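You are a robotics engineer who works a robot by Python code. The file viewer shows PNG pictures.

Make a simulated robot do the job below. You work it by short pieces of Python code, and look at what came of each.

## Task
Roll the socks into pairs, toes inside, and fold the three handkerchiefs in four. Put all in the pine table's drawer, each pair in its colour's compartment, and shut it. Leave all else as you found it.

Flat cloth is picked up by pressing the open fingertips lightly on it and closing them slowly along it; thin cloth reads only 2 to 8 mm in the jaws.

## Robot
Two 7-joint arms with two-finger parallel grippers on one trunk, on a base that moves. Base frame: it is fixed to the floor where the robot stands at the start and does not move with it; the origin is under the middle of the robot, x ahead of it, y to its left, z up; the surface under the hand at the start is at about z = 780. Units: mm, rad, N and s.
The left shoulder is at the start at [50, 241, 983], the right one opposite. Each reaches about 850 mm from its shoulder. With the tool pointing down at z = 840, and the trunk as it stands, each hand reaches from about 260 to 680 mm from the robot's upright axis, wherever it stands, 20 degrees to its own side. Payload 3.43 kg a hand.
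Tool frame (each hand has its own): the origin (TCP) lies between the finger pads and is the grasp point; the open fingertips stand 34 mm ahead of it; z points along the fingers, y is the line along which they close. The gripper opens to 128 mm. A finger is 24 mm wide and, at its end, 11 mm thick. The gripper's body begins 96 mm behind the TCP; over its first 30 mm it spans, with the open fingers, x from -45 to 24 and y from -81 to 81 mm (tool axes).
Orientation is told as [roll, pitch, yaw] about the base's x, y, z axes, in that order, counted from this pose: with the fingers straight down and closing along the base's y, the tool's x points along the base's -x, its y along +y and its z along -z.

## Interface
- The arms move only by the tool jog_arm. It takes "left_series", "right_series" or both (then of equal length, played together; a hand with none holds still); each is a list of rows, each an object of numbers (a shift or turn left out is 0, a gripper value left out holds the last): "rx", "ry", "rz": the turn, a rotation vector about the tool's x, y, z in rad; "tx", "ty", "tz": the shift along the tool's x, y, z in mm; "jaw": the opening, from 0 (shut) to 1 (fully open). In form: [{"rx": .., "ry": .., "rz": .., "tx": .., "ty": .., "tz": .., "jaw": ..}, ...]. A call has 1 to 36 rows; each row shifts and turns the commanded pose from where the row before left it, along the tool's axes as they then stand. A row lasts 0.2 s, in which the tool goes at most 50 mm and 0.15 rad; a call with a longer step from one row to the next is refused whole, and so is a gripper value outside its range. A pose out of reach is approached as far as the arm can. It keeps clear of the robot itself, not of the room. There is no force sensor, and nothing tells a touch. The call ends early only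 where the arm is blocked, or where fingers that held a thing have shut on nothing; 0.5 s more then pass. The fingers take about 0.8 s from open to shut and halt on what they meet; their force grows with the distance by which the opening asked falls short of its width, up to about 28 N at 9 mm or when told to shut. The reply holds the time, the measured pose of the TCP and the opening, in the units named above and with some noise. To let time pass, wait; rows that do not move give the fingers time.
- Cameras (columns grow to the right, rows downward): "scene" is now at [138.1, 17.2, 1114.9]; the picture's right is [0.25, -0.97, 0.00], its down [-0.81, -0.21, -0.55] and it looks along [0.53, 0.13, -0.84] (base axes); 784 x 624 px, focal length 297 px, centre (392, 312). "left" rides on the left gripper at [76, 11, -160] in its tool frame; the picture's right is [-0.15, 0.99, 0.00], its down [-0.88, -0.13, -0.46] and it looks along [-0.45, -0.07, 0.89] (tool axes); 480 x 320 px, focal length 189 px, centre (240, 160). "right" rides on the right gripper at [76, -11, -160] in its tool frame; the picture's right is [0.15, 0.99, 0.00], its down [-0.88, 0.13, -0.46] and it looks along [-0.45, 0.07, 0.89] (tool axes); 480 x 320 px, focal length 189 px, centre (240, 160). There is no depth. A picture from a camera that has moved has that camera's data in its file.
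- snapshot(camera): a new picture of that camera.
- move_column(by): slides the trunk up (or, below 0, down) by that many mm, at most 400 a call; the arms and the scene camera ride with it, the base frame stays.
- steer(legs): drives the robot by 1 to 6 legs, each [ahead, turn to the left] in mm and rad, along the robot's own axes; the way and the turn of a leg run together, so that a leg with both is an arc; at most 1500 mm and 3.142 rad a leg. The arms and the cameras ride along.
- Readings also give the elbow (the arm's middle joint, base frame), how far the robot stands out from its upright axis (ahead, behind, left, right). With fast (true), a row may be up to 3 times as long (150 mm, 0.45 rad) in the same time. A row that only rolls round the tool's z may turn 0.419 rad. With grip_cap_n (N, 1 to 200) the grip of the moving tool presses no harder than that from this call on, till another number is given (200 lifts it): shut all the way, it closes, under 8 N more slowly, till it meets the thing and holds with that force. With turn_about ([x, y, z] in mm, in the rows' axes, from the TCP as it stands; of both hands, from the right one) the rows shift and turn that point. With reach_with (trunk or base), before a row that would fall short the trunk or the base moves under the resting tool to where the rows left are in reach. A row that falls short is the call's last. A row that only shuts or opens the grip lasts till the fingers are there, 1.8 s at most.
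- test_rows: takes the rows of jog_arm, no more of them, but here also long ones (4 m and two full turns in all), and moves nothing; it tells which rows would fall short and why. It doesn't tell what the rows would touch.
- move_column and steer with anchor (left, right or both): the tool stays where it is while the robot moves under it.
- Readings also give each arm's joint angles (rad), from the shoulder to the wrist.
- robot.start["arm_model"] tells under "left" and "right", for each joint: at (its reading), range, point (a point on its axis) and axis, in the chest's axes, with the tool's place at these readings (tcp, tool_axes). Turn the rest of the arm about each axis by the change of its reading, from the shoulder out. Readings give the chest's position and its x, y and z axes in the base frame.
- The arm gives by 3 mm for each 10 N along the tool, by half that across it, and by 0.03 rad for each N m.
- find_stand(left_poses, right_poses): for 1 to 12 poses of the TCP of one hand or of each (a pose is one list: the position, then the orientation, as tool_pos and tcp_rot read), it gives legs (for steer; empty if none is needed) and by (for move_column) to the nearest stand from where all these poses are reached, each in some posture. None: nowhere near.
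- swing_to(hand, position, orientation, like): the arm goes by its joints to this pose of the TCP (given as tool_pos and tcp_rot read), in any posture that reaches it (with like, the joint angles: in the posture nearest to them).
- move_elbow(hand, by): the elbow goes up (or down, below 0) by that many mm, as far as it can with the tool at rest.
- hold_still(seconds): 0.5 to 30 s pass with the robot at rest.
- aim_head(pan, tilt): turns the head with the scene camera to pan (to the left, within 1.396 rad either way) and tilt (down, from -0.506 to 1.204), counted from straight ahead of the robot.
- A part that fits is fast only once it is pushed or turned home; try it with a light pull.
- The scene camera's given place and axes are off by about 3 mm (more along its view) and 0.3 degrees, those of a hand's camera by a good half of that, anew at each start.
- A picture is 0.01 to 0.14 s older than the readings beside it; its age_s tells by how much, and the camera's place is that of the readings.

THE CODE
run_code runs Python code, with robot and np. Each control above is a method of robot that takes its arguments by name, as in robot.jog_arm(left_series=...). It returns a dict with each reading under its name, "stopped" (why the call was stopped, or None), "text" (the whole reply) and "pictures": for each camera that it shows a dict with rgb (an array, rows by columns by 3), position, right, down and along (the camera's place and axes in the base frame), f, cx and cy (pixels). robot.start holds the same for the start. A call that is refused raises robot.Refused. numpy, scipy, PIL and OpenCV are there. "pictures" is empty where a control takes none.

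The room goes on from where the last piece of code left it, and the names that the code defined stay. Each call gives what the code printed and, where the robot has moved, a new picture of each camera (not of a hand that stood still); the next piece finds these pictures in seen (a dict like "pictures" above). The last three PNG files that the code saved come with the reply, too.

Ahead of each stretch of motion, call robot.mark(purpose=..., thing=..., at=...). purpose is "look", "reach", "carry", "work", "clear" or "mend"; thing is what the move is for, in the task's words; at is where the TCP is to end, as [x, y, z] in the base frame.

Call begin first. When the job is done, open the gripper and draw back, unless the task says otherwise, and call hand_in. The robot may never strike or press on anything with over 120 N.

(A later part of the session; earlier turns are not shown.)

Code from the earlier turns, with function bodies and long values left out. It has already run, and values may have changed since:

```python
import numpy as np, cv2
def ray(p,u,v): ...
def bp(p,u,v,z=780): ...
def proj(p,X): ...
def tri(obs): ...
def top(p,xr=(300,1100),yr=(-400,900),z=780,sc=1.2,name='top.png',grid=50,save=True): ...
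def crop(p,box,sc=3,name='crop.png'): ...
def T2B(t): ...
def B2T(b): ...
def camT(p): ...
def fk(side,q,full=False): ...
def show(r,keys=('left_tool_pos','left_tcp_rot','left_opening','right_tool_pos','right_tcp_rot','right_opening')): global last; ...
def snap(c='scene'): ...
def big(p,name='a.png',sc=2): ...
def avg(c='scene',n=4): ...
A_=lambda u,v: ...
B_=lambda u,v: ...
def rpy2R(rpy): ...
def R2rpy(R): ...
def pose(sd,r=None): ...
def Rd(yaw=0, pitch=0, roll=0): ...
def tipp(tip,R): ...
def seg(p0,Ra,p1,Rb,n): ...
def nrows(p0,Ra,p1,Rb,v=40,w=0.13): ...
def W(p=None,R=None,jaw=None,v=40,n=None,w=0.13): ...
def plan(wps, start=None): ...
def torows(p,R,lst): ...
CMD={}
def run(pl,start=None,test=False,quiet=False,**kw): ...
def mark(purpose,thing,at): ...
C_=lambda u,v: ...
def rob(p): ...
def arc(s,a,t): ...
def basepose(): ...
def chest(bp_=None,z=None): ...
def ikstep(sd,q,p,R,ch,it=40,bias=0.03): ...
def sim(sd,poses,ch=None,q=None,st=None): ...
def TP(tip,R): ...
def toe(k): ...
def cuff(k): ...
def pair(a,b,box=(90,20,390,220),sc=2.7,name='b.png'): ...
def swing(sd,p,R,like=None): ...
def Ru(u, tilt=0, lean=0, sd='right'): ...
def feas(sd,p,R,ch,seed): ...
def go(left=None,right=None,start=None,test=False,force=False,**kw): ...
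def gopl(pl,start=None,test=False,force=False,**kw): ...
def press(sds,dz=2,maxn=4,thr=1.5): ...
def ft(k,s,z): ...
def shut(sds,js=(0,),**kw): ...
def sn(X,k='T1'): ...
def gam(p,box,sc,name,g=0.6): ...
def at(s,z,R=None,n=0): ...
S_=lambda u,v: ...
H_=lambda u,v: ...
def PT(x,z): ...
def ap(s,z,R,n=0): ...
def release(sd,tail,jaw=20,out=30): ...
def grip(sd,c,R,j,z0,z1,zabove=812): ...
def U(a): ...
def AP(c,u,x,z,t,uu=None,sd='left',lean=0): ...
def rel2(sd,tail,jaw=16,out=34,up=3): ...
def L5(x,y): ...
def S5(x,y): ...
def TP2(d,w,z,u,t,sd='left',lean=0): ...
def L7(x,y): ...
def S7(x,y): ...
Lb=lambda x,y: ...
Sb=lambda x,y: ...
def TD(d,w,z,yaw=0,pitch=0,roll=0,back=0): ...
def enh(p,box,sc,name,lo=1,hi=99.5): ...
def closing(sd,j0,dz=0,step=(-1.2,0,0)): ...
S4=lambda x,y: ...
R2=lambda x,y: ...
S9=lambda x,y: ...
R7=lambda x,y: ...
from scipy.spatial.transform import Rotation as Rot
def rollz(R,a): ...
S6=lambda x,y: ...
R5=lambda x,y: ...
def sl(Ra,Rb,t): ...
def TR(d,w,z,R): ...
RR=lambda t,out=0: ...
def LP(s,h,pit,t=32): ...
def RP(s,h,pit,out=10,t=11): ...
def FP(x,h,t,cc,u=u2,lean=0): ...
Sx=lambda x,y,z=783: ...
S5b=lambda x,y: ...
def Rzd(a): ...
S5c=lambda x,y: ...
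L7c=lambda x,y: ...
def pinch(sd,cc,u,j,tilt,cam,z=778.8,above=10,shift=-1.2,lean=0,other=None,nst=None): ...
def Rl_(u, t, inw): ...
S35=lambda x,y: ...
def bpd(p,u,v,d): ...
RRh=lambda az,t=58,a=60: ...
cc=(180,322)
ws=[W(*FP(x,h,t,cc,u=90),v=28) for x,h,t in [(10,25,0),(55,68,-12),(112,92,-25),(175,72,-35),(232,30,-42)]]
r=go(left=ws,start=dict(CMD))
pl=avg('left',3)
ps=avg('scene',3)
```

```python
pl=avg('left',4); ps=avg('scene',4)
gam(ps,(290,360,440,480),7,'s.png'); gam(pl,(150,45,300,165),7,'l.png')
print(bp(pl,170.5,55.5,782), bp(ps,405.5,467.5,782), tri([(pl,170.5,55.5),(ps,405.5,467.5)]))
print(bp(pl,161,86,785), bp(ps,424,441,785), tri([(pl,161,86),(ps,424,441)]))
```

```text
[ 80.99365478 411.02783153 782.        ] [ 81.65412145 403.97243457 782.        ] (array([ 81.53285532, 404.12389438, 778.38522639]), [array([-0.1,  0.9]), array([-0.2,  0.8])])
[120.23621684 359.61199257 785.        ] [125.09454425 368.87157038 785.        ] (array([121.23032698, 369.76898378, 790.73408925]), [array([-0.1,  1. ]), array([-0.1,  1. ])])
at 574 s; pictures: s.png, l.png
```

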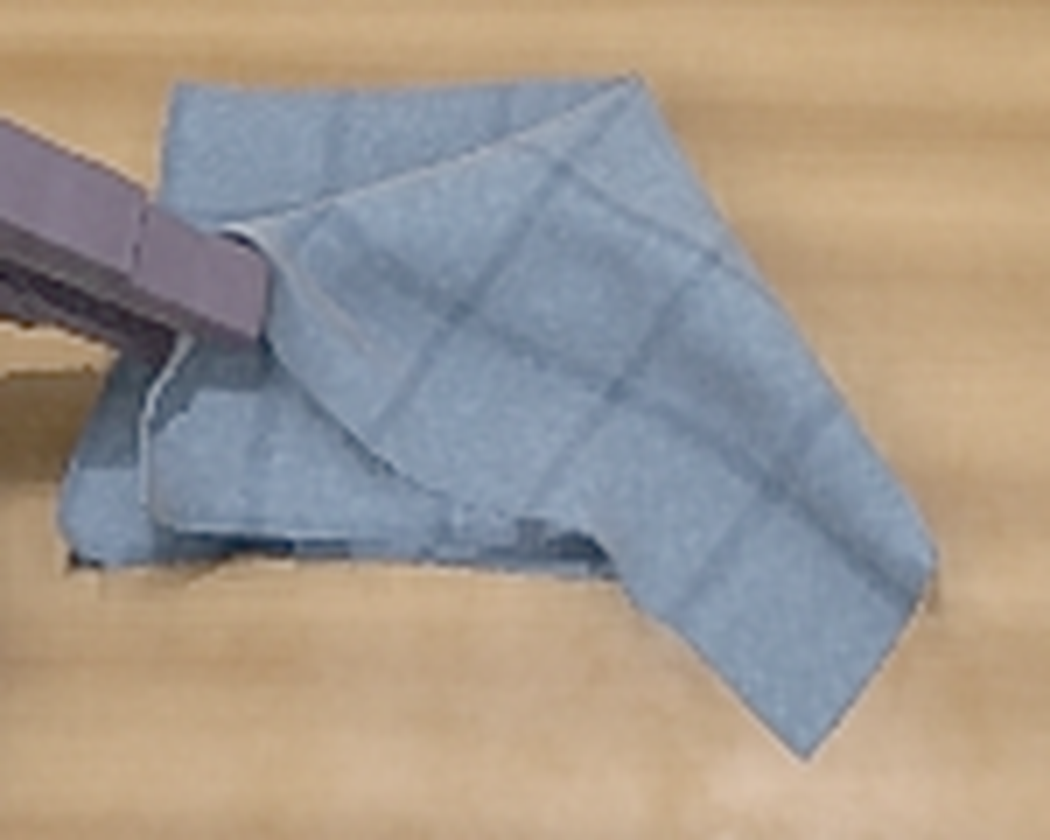

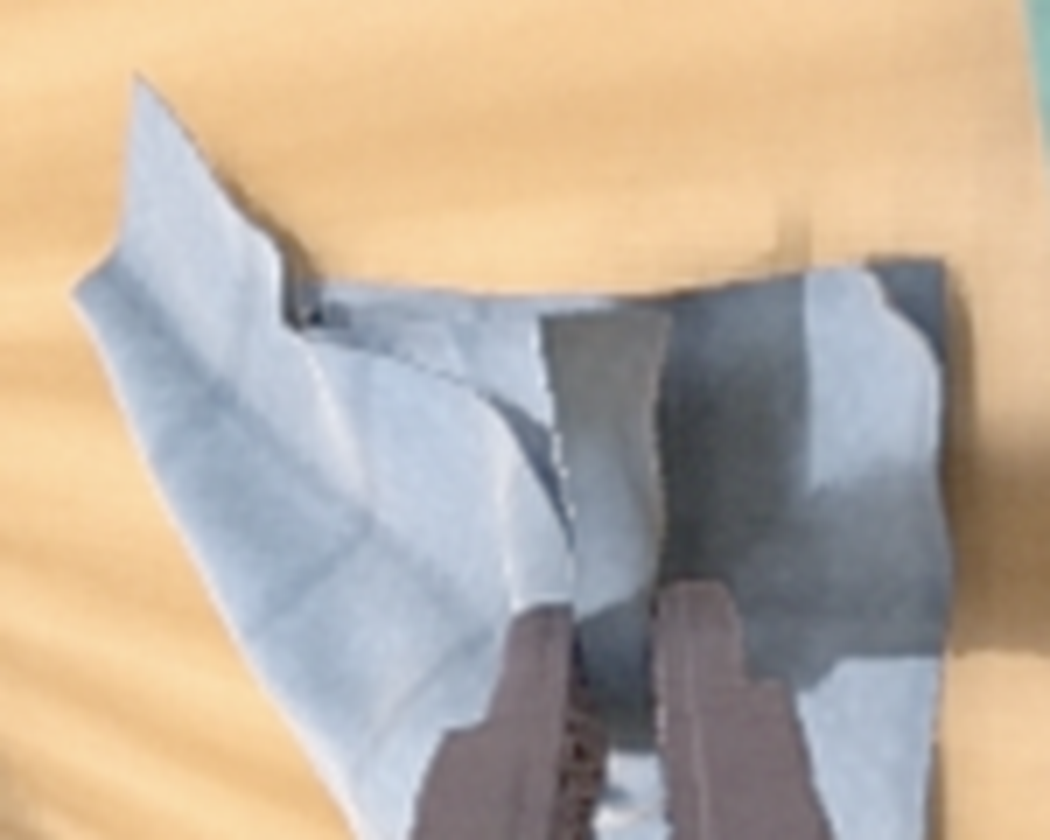

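```python
Rr=Ru(2,2,0,'left')
ws=[W(*TR(250,330,880,Ru(0,14,0,'left')),jaw=42,v=45),W(*TR(100,405,815,Rr),v=35)]
go(right=ws,start=dict(CMD),test=True)
mark('mend','blue handkerchief',(100,405,849))
r=go(right=ws,start=dict(CMD))
pr=avg('right',3); big(pr,'r.png',2)
```

```text
11 rows: every row is in reach
11 rows: every row is in reach
right err [0.  0.5 1. ] 0.006
t 576.7 stopped: None
  left T [179.6 576.8 838.9] rot [-0.726, -0.002, -0.257] open 10.9 q [ 0.7   0.99 -1.03  1.82  1.71 -1.02  0.52] elb [ -53.  919. 1056.]
  right T [ 98.8 405.4 850. ] rot [-0.04, 0.0, 1.346] open 41.8 q [ 0.86  0.27 -1.23  2.   -2.22  1.91  3.02] elb [ 49. 121. 996.]
  base T [-237.3  428.6] hd -0.002 chest [-233.   428.6 1189.3]
at 577 s; pictures: scene, right, r.png
```

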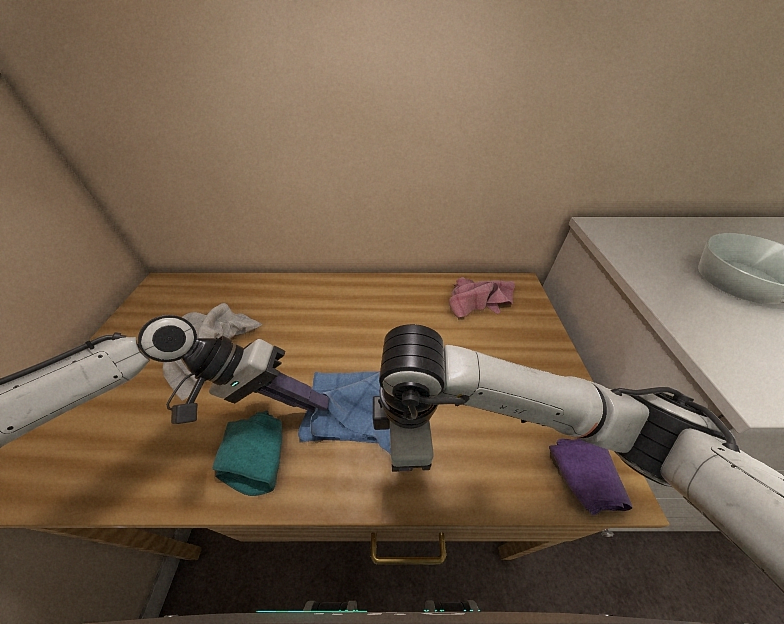

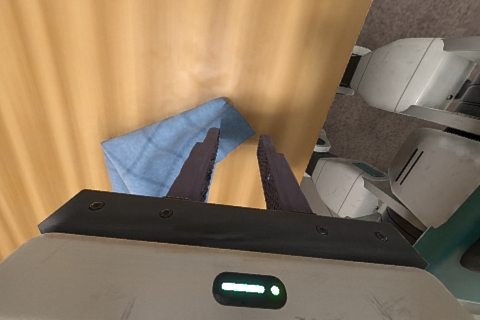

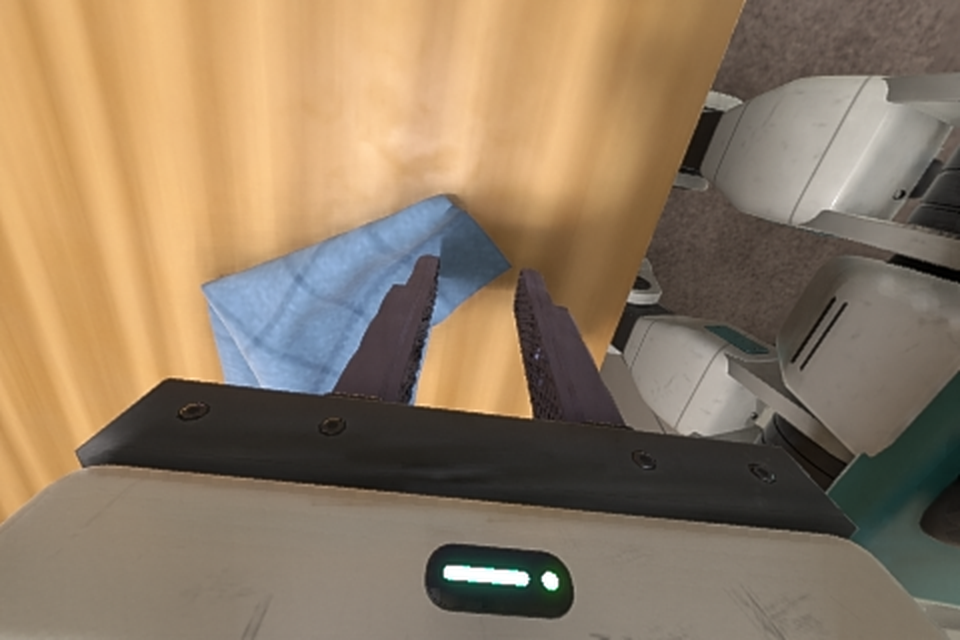

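```python
c=bp(pr,255.7,133.3,782); print(c)
cc=c[:2]+U(2)*(21-2.5)
r=pinch('right',cc,2,42,2,'left',z=778.3)
pr=avg('right',3); gam(pr,(160,60,320,220),6,'r.png')
```

```text
[ 81.01556327 403.80360974 782.        ]
12 rows: every row is in reach
right err [2.5 1.4 3.6] 0.013
t 579.4 stopped: None
  left T [179.3 576.7 838.7] rot [-0.726, -0.002, -0.257] open 10.9 q [ 0.7   0.99 -1.03  1.82  1.71 -1.02  0.52] elb [ -53.  919. 1056.]
  right T [ 90.  405.5 815.7] rot [-0.045, -0.007, 1.347] open 4.9 q [ 0.8   0.3  -1.29  1.98 -2.3   1.83  3.  ] elb [ 37. 114. 983.]
  base T [-237.3  428.6] hd -0.002 chest [-233.3  428.6 1189.3]
at 579 s; pictures: scene, right, r.png
```

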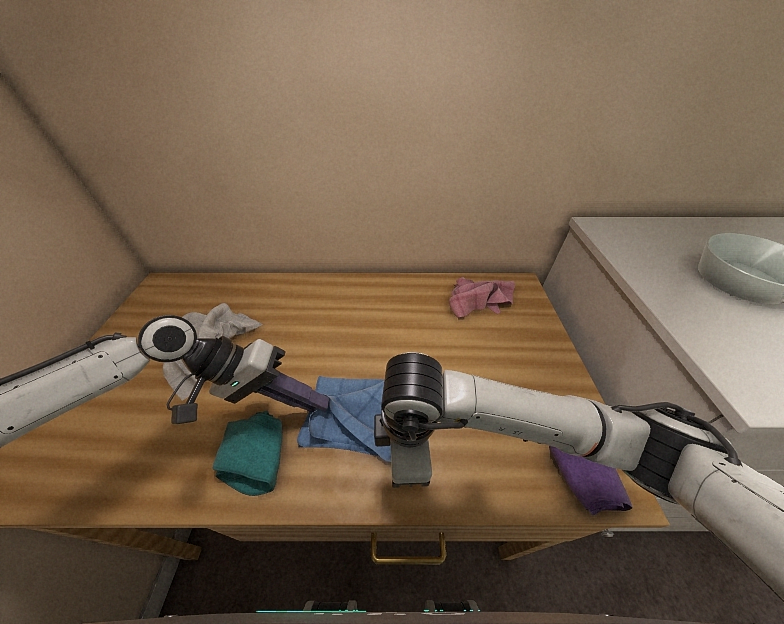

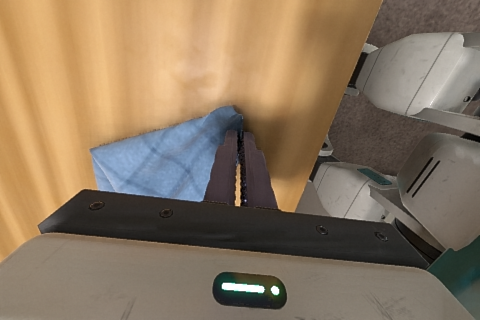

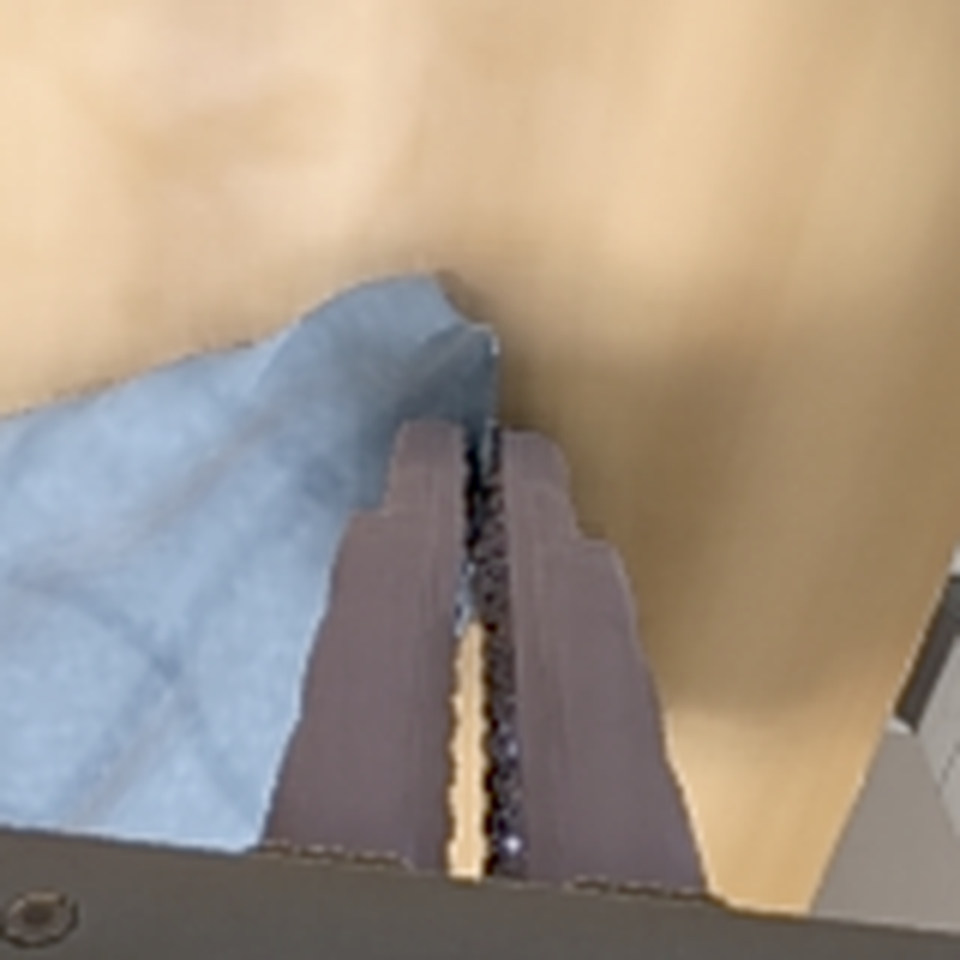

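```python
ps=avg('scene',4); pl=avg('left',4)
top(ps,(40,340),(350,750),781,2.6,'s.png'); gam(pl,(140,30,310,200),6,'l.png')
```

```text
at 579 s; pictures: s.png, l.png
```

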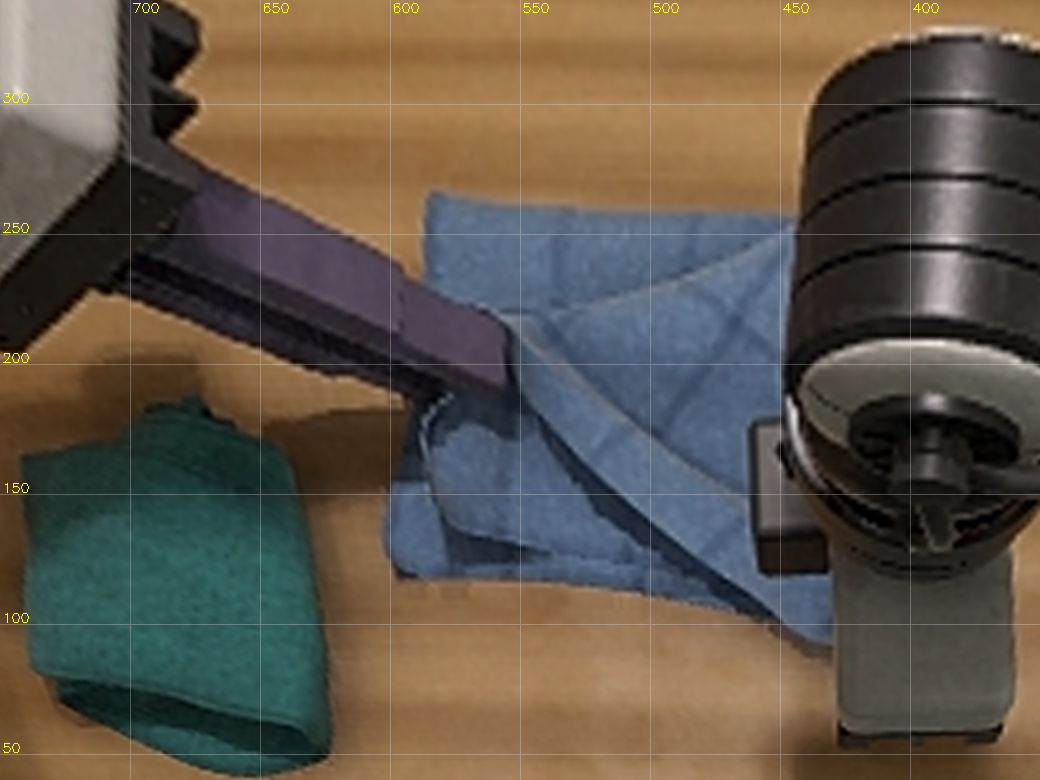

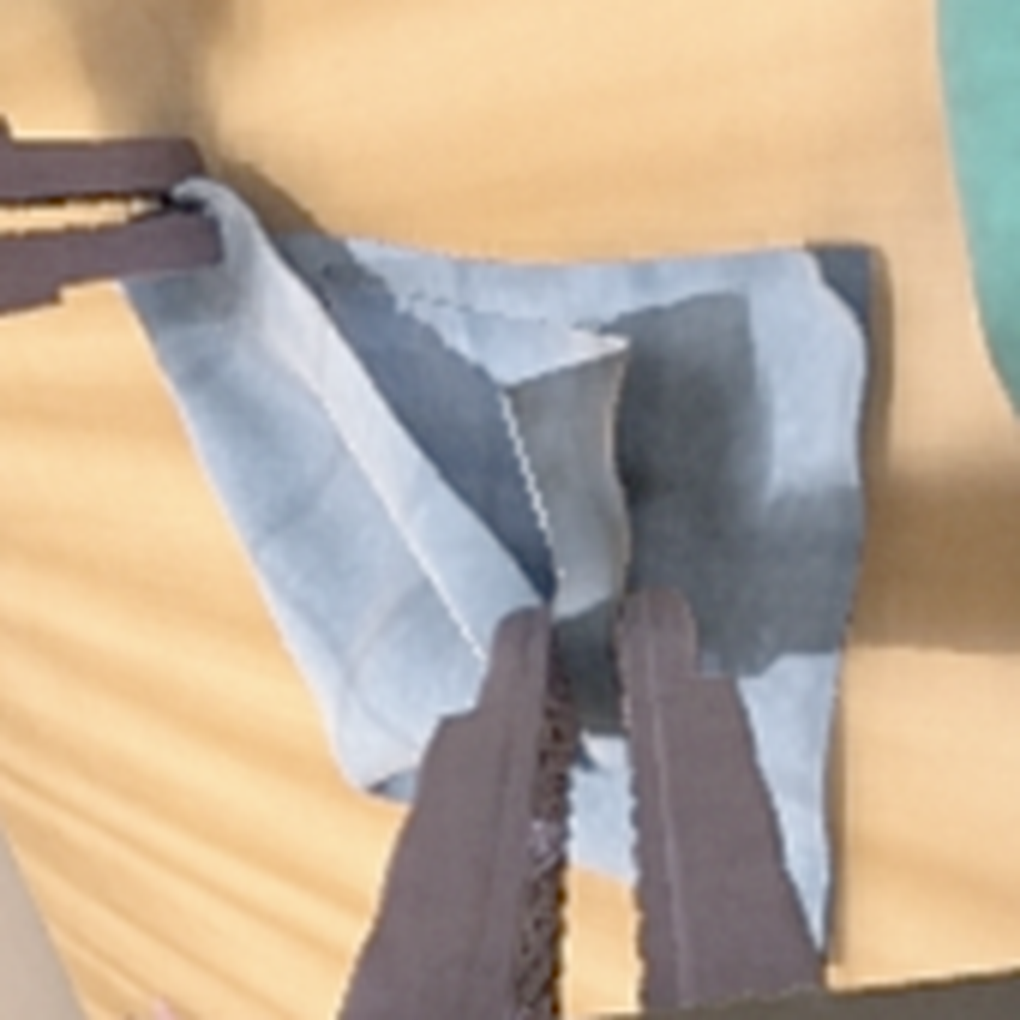

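```python
cc=(178,322)
Ra=Ru(2,2,0,'left'); Rb=Ru(45,42,0,'right')
Rm1=Rd(60,0,5); Rm2=Rd(5,0,18); Rm3=Rd(-35,0,34)
wl=[W(*FP(205,52,-39,cc,u=90),n=5),W(*FP(172,72,-35,cc,u=90),n=8),W(*FP(146,82,-31,cc,u=90),n=6),W(*FP(136,85,-29,cc,u=90),n=3)]
wr=[W(*TR(96,402,808,Rm1),n=5),W(*TR(108,378,820,Rm2),n=8),W(*TR(116,345,810,Rm3),n=6),W(*TR(118,326,794,Rb),n=3)]
go(left=wl,right=wr,start=dict(CMD),test=True)
```

```text
22 rows: right hand would fall short: row 3, 4, 5, 6, 7, 8, 9, 10, 11, 12, 13 (row 3: joint 6, 7 at its end (1 is at the shoulder); short by 6.0 mm and 0.105 rad; another posture of the arm reaches the last pose; with reach_with the robot looks for a place from which the rows are in reach)
at 579 s; pictures: scene
```

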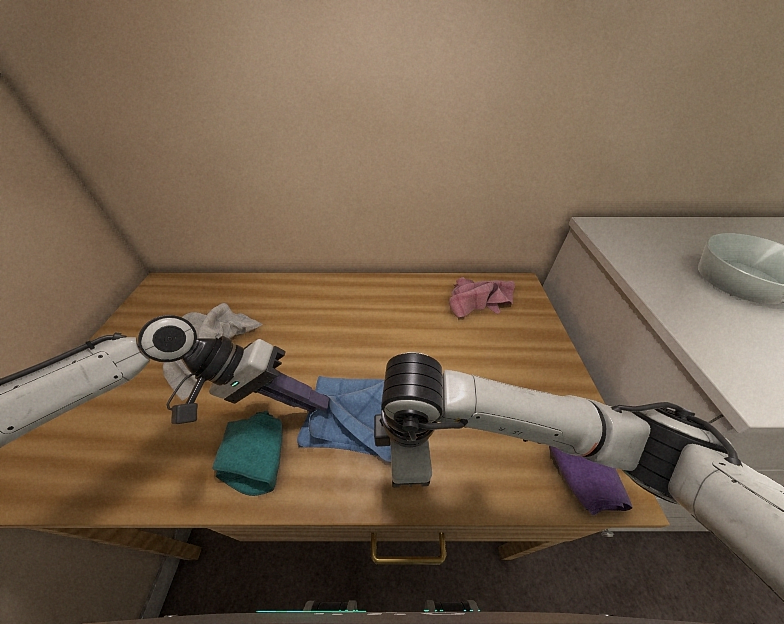

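```python
def RT_(A,T,yaw):
    a=np.radians(A); ax=np.array([np.sin(a),-np.cos(a),0])
    return Rot.from_rotvec(ax*np.radians(T)).as_matrix()@Rd(yaw,0,0)
print(RT_(45,42,-45)[:,2], np.abs(RT_(45,42,-45)-Ru(45,42,0,'right')).max())
def tst(sd,ws):
    pl=plan({sd:ws},dict(CMD)); n=len(pl[sd]); k=int(np.ceil(n/36))
    rows=torows(*CMD[sd],pl[sd][::-1][::k][::-1])
    return n,robot.test_rows(**{sd+'_series':rows})['text']
for A in (30,50,70,90):
  for T in (45,55,65):
    ws=[W(*TR(100,392,820,RT_(A,T,92))),W(*TR(108,370,825,RT_(A,T,25))),W(*TR(114,350,820,RT_(A,T,-45))),W(*TR(118,326,794,RT_(45,42,-45)))]
    n,t=tst('right',ws); print(A,T,n,t[:170])
```

```text
[ 0.47314679  0.47314679 -0.74314483] 1.1102230246251565e-16
30 45 27 right hand would fall short: row 5, 6, 7, 8, 9, 10, 11, 12, 13, 14, 15, 16, 17, 18, 19, 20, 21, 22, 23, 24, 25, 26, 27 (row 5: joint 5, 7 at its end (1 is at the shoulder
30 55 30 right hand would fall short: row 5, 6, 7, 8, 9, 10, 11, 12, 13, 14, 15, 16, 17, 18, 19, 20, 21, 22, 23, 24, 25, 26, 27, 28, 29, 30 (row 5: joint 5, 7 at its end (1 is at 
30 65 32 right hand would fall short: row 5, 6, 7, 8, 9, 10, 11, 12, 13, 14, 15, 16, 17, 18, 19, 20, 21, 22, 23, 24, 25, 26, 27, 28, 29, 30, 31, 32 (row 5: joint 5, 7 at its end (
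50 45 26 right hand would fall short: row 17, 18, 19, 20, 21, 22, 23, 24, 25 (row 17: the arm would meet the robot's body; short by 2.0 mm and 0.105 rad; another posture of the ar
50 55 29 right hand would fall short: row 21, 22, 23, 24, 25, 26, 27, 28, 29 (row 21: the arm would meet the robot's body; short by 2.0 mm and 0.122 rad; another posture of the ar
50 65 32 right hand would fall short: row 24, 25, 26, 27, 28, 29, 30, 31, 32 (row 24: the arm would meet the robot's body; short by 2.0 mm and 0.122 rad; another posture of the ar
70 45 28 right hand would fall short: row 17, 18, 19, 20, 21, 22, 23, 24, 25 (row 17: the arm would meet the robot's body; short by 2.0 mm and 0.122 rad; another posture of the ar
70 55 31 right hand would fall short: row 20, 21, 22, 23, 24, 25, 26, 27 (row 20: the arm would meet the robot's body; short by 2.0 mm and 0.122 rad; another posture of the arm re
70 65 33 every row is in reach
90 45 31 right hand would fall short: row 17, 18, 19, 20, 21, 22, 23, 24, 25, 26 (row 17: joint 6, 7 at its end (1 is at the shoulder); short by 2.0 mm and 0.122 rad; another post
90 55 33 right hand would fall short: row 27 (row 27: joint 3, 7 at its end (1 is at the shoulder); short by 3.0 mm and 0.105 rad; another posture of the arm reaches the last pose
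90 65 35 every row is in reach
at 579 s; pictures: scene
```

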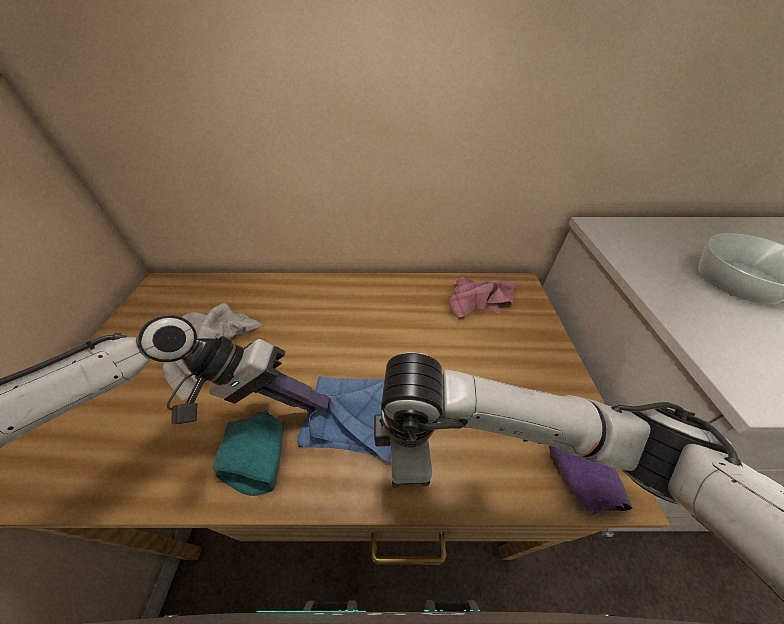

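```python
P=[TR(100,392,826,RT_(80,65,92)),TR(108,370,832,RT_(80,65,25)),TR(114,350,826,RT_(78,65,-45)),TR(118,326,794,RT_(45,42,-45))]
sim('right',P)
cc=(178,322)
wl=[W(*FP(195,58,-38,cc,u=90)),W(*FP(168,74,-34,cc,u=90)),W(*FP(148,82,-31,cc,u=90)),W(*FP(136,85,-29,cc,u=90))]
wr=[W(*x) for x in P]
r=go(left=wl,right=wr,start=dict(CMD),test=True)
```

```text
[ 95. 362. 840.] q [ 0.28  1.04 -0.99  2.06 -1.26  0.48  1.68] bad 0.1 elb [-125.  -71. 1027.]
   [103. 340. 846.] q [ 0.45  1.13 -1.16  2.04 -0.99  0.44  2.65] bad 0.0 elb [-112.  -85. 1059.]
   [108. 320. 840.] q [ 1.18  1.16 -2.05  2.02  0.06  0.3   2.92] bad 0.1 elb [ -58.  -90. 1128.]
   [102. 310. 819.] q [ 1.19  1.06 -2.07  2.39  0.05 -0.76  2.75] bad 0.0 elb [ -34.  -75. 1118.]
33 rows: every row is in reach
at 579 s; pictures: scene
```

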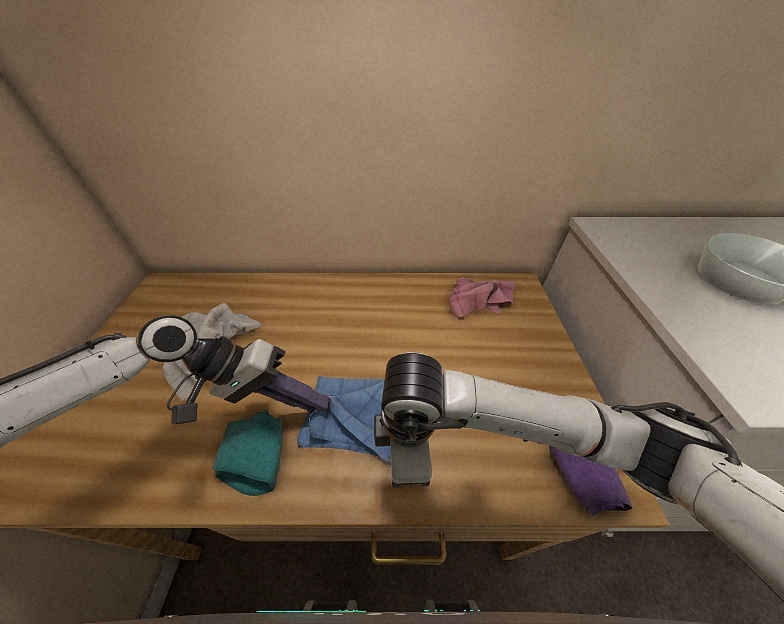

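```python
wr[-1]=W(*TR(118,328,800,RT_(45,42,-45)))
mark('mend','blue handkerchief',(102,312,825))
r=go(left=wl,right=wr,start=dict(CMD))
ps=avg('scene',3); pr=avg('right',3)
top(ps,(40,340),(250,650),781,2.6,'s.png'); big(pr,'r.png',2)
```

```text
33 rows: every row is in reach
left err [-0.5 -0.2  1.3] 0.004
right err [ 0.8  0.7 -0.6] 0.004
t 586.5 stopped: None
  left T [177.5 474.3 897. ] rot [-0.506, 0.0, -0.26] open 10.9 q [ 0.99  0.68 -1.15  1.94  1.38 -1.3   1.12] elb [  34.  849. 1057.]
  right T [102.7 312.7 824.7] rot [0.735, 0.0, -1.038] open 1.9 q [ 1.19  1.06 -2.05  2.4   0.08 -0.76  2.73] elb [ -34.  -75. 1118.]
  base T [-237.3  428.6] hd -0.002 chest [-233.   428.6 1188.4]
at 587 s; pictures: scene, right, left, s.png, r.png
```

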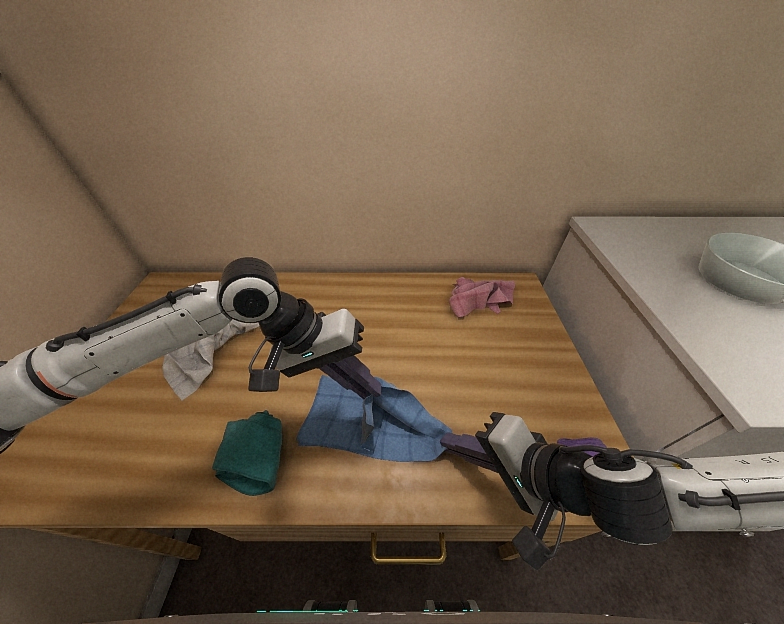

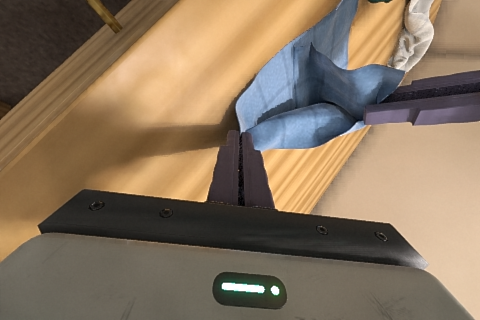

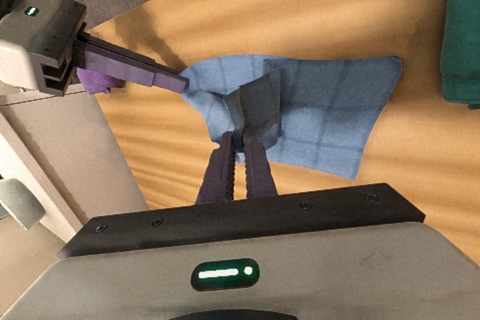

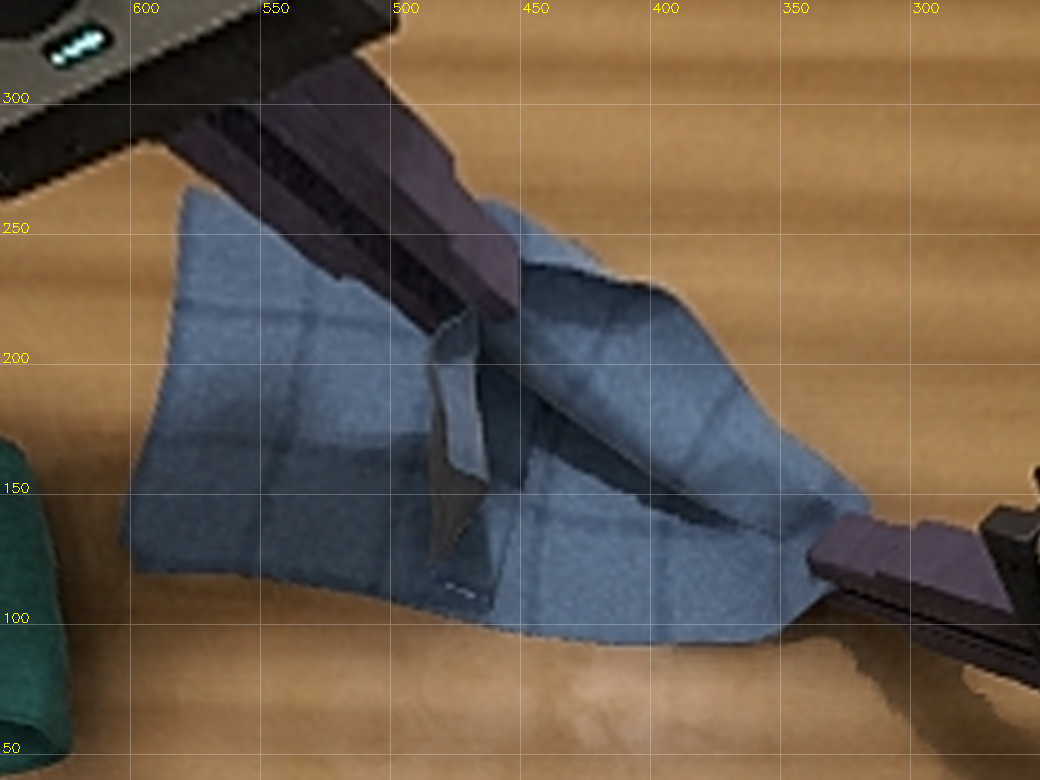

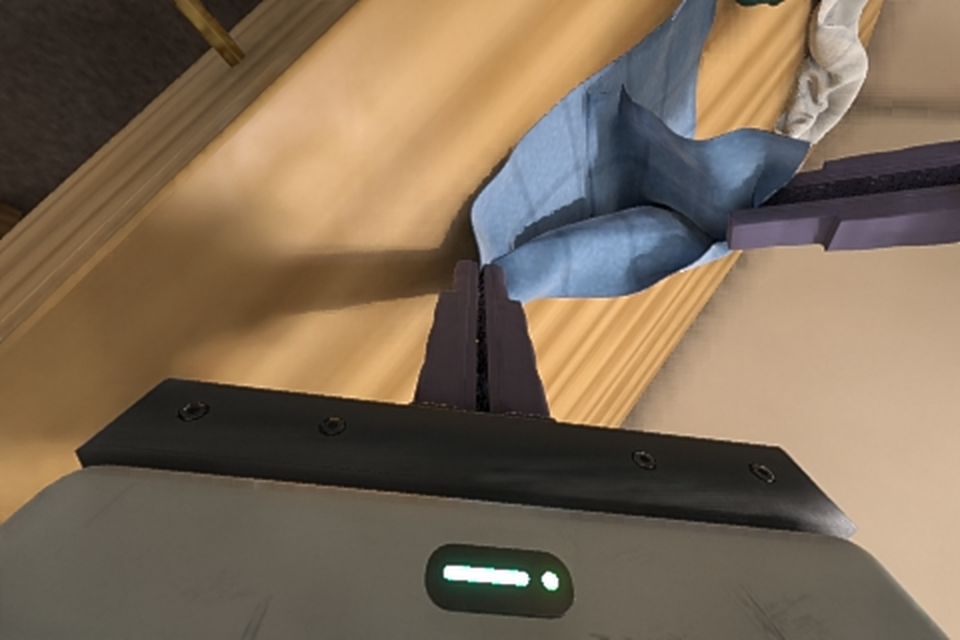

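```python
wl=[W(*TR(205,415,876,Ru(88,-18,0,'right')),v=22),W(*TR(218,362,850,Ru(85,-6,0,'right')),v=22)]
wr=[W(*TR(116,326,797,RT_(45,42,-45))),W(*TR(113,324,793,RT_(45,42,-45)))]
mark('mend','blue handkerchief',(218,365,884))
r=go(left=wl,right=wr,start=dict(CMD))
ps=avg('scene',3); pr=avg('right',3)
top(ps,(40,340),(250,650),781,2.6,'s.png'); big(pr,'r.png',2)
```

```text
7 rows: every row is in reach
left err [0.3 0.2 1.5] 0.004
right err [ 0.7  1.2 -0.9] 0.005
t 588.4 stopped: None
  left T [218.6 365.8 885.3] rot [-0.106, 0.002, -0.34] open 10.7 q [ 1.25  0.07 -1.36  1.39  1.26 -1.59  1.18] elb [ 113.  670. 1093.]
  right T [ 97.6 309.2 817.4] rot [0.737, 0.002, -1.039] open 1.9 q [ 1.05  1.1  -1.94  2.4   0.08 -0.75  2.66] elb [ -52.  -80. 1103.]
  base T [-237.3  428.6] hd -0.002 chest [-232.9  428.7 1188.3]
at 588 s; pictures: scene, right, left, s.png, r.png
```

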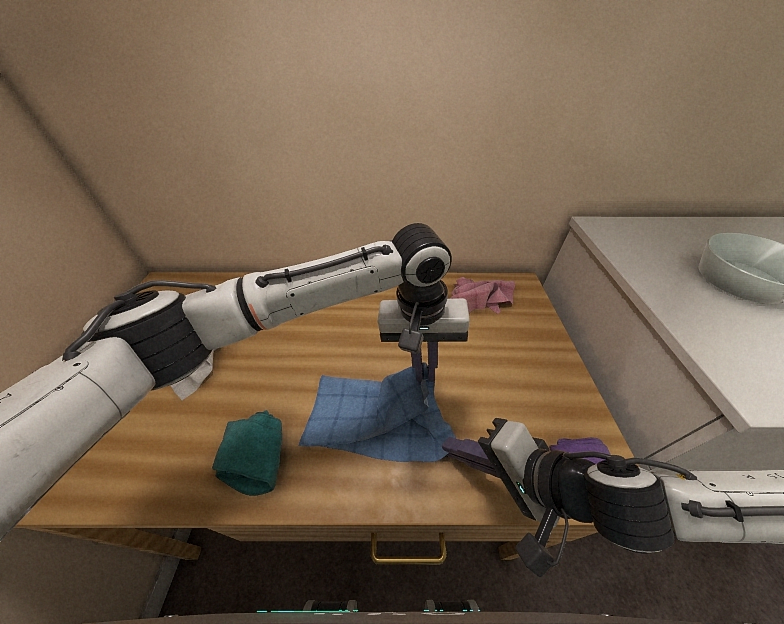

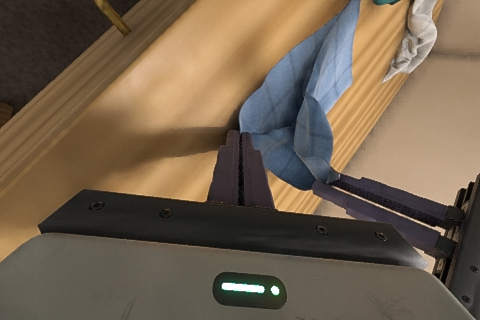

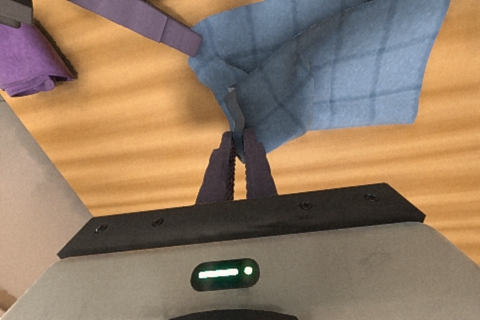

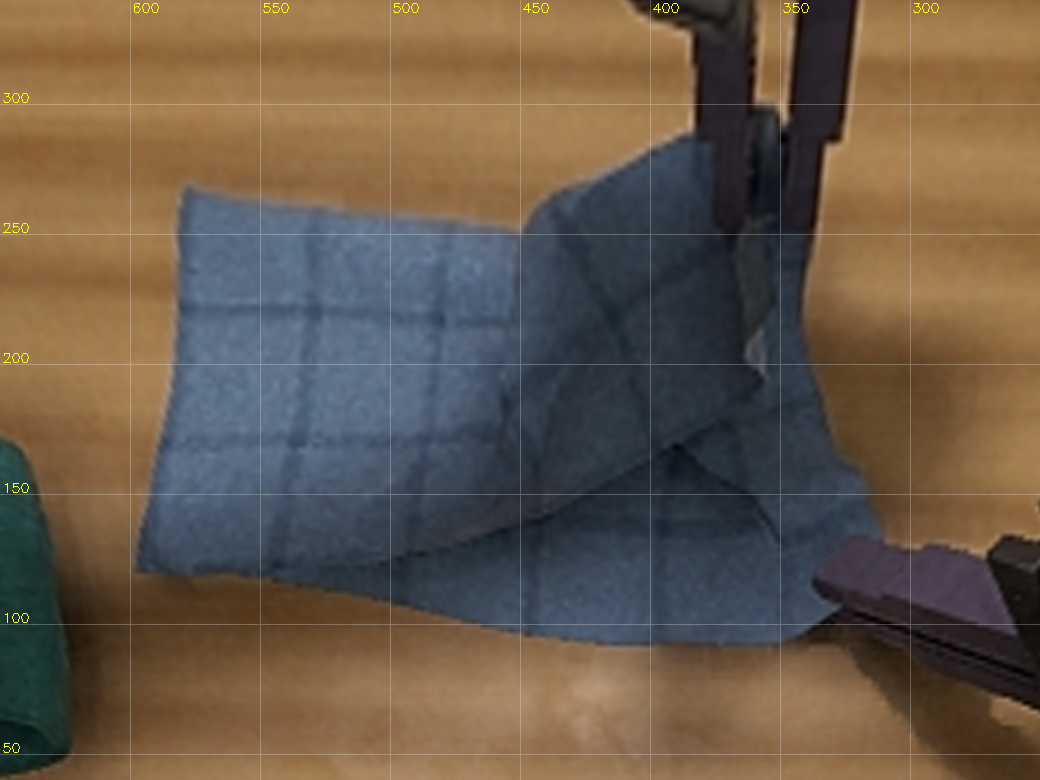

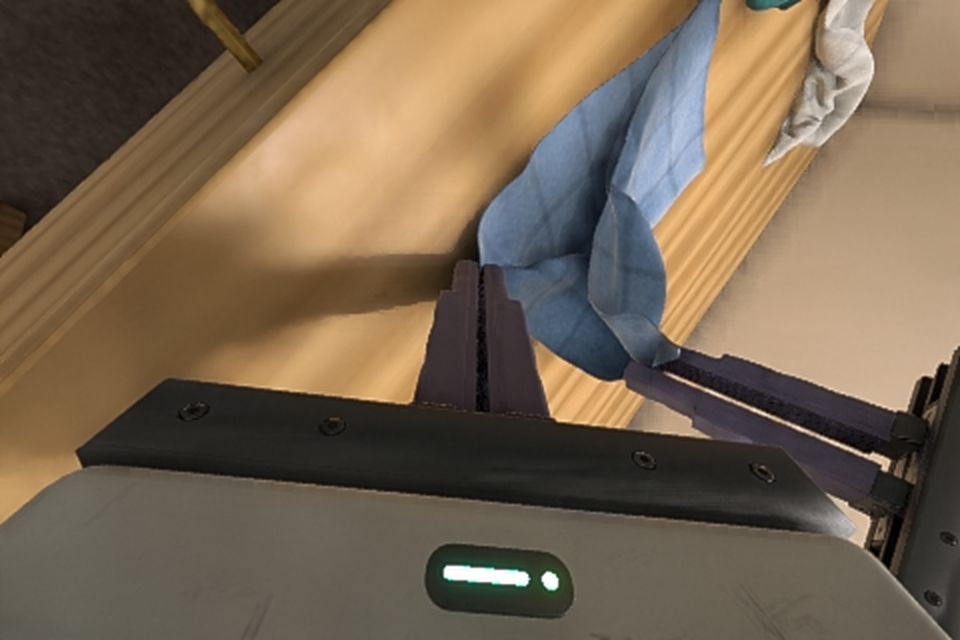

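```python
mark('clear','blue handkerchief',(70,230,880))
Rr=CMD['right'][1]
r=rel2('right',[W(*TR(95,235,850,Rr),jaw=30,v=35)],jaw=14,out=34,up=1)
ps=avg('scene',3); pl=avg('left',3)
top(ps,(40,340),(250,650),781,2.6,'s.png'); big(pl,'l.png',2)
```

```text
10 rows: right hand would fall short: row 8, 9, 10 (row 8: joint 4 at its end (1 is at the shoulder); short by 18.0 mm and 0.0 rad; the last pose is in reach with the trunk moved by -300.0 mm; with reach_with the robot looks for a place from which the rows are in reach)
Traceback (most recent call last):
  File "code230", line 3, in <module>
    r=rel2('right',[W(*TR(95,235,850,Rr),jaw=30,v=35)],jaw=14,out=34,up=1)
  File "code148", line 7, in rel2
    return go(**{sd:ws},start=dict(CMD))
  File "code30", line 5, in go
    return gopl(plan(w,start),start,test,force,**kw)
  File "code30", line 9, in gopl
    if 'short' in r['text'] and not force: raise RuntimeError('not in reach')
                                           ^^^^^^^^^^^^^^^^^^^^^^^^^^^^^^^^^^
RuntimeError: not in reach
at 588 s; pictures: scene
```

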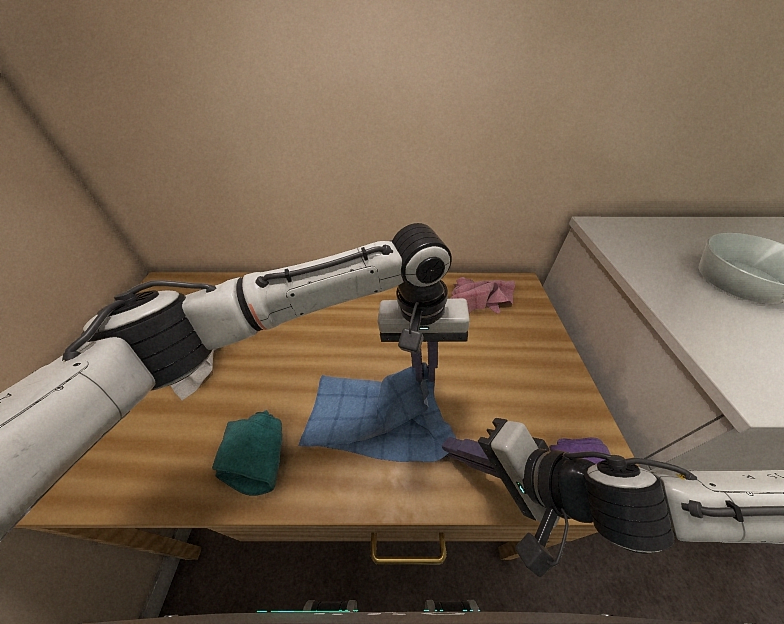

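```python
mark('clear','blue handkerchief',(125,200,850))
ws=[W(*TR(112,323,794,RT_(45,42,-45)),jaw=14,n=1),W(*TR(111,322,795,RT_(45,42,-45)),n=1),W(*TR(109,320,795,RT_(45,42,-45)),n=1),W(*TR(98,306,796,RT_(46,40,-44)),n=2),W(*TR(84,284,799,RT_(50,38,-40)),n=2),W(*TR(130,225,830,RT_(80,42,-10)),jaw=30,v=30)]
r=go(right=ws,start=dict(CMD))
ps=avg('scene',3); pl=avg('left',3)
top(ps,(40,340),(250,650),781,2.6,'s.png'); big(pl,'l.png',2)
```

```text
12 rows: every row is in reach
right err [ 0.9  0.8 -1. ] 0.006
t 591.3 stopped: None
  left T [218.3 365.8 885.4] rot [-0.108, 0.003, -0.34] open 10.7 q [ 1.24  0.07 -1.36  1.39  1.26 -1.58  1.18] elb [ 113.  671. 1093.]
  right T [127.  203.3 854.3] rot [0.738, 0.002, -0.429] open 29.8 q [ 1.53  1.37 -2.09  2.04  2.09 -0.62  0.34] elb [-108. -114. 1175.]
  base T [-237.3  428.6] hd -0.002 chest [-233.   428.6 1188.6]
at 591 s; pictures: scene, right, s.png, l.png
```

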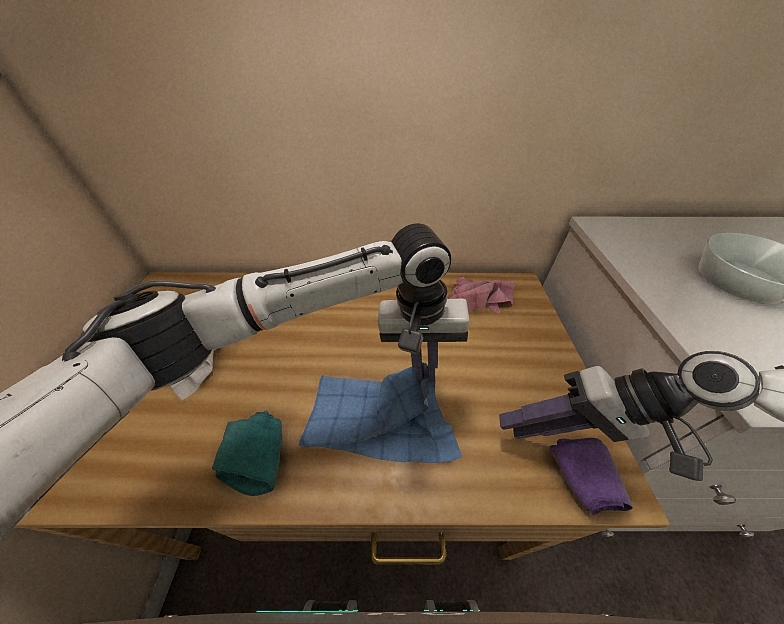

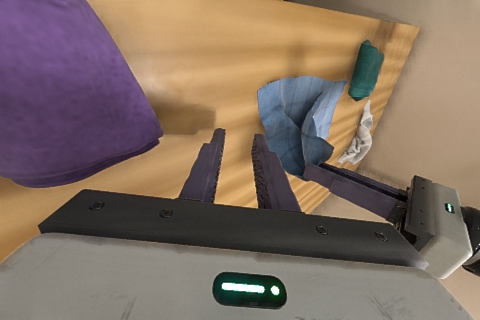

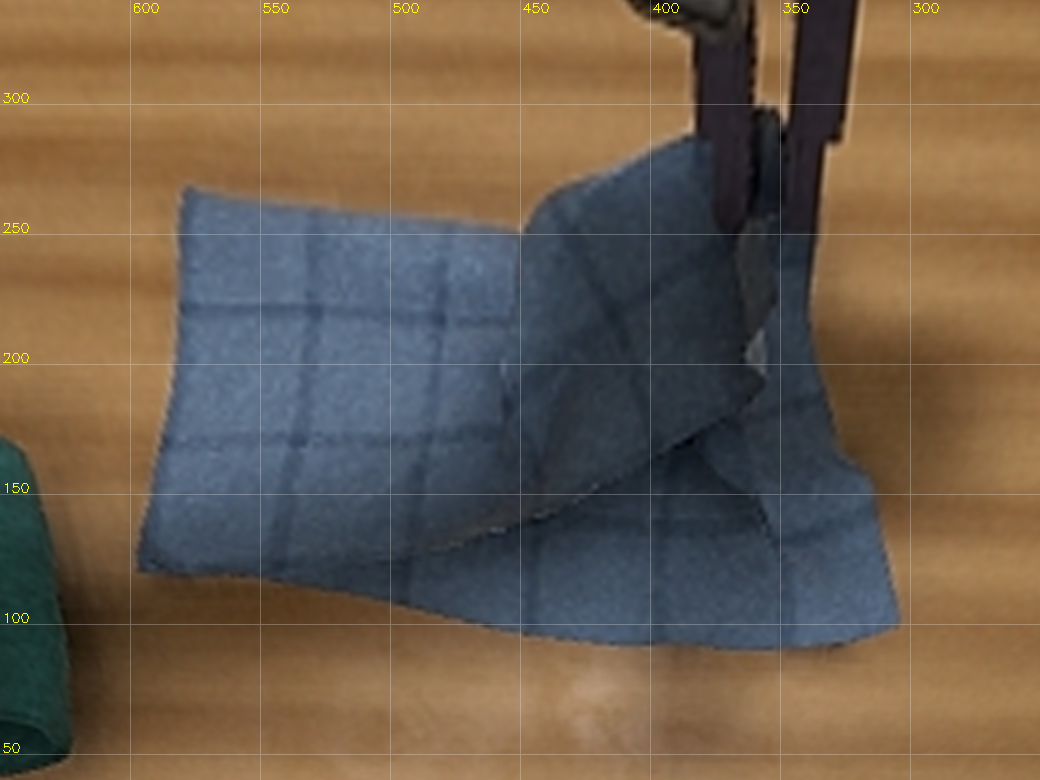

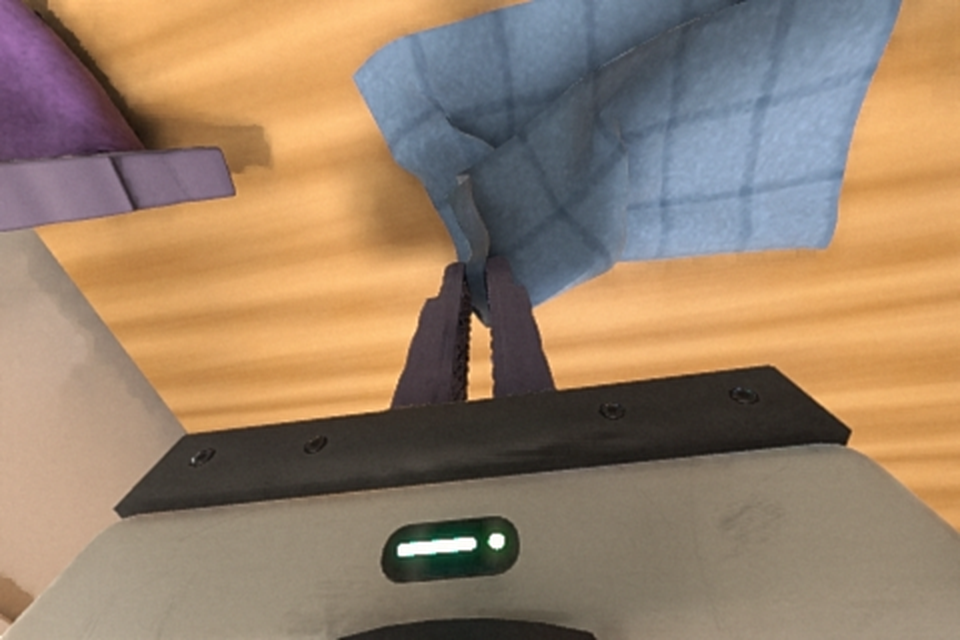

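```python
pr=avg('right',5)
gam(pr,(240,60,360,200),7,'r.png'); enh(ps,(370,350,470,470),8,'s.png')
```

```text
at 591 s; pictures: r.png, s.png
```

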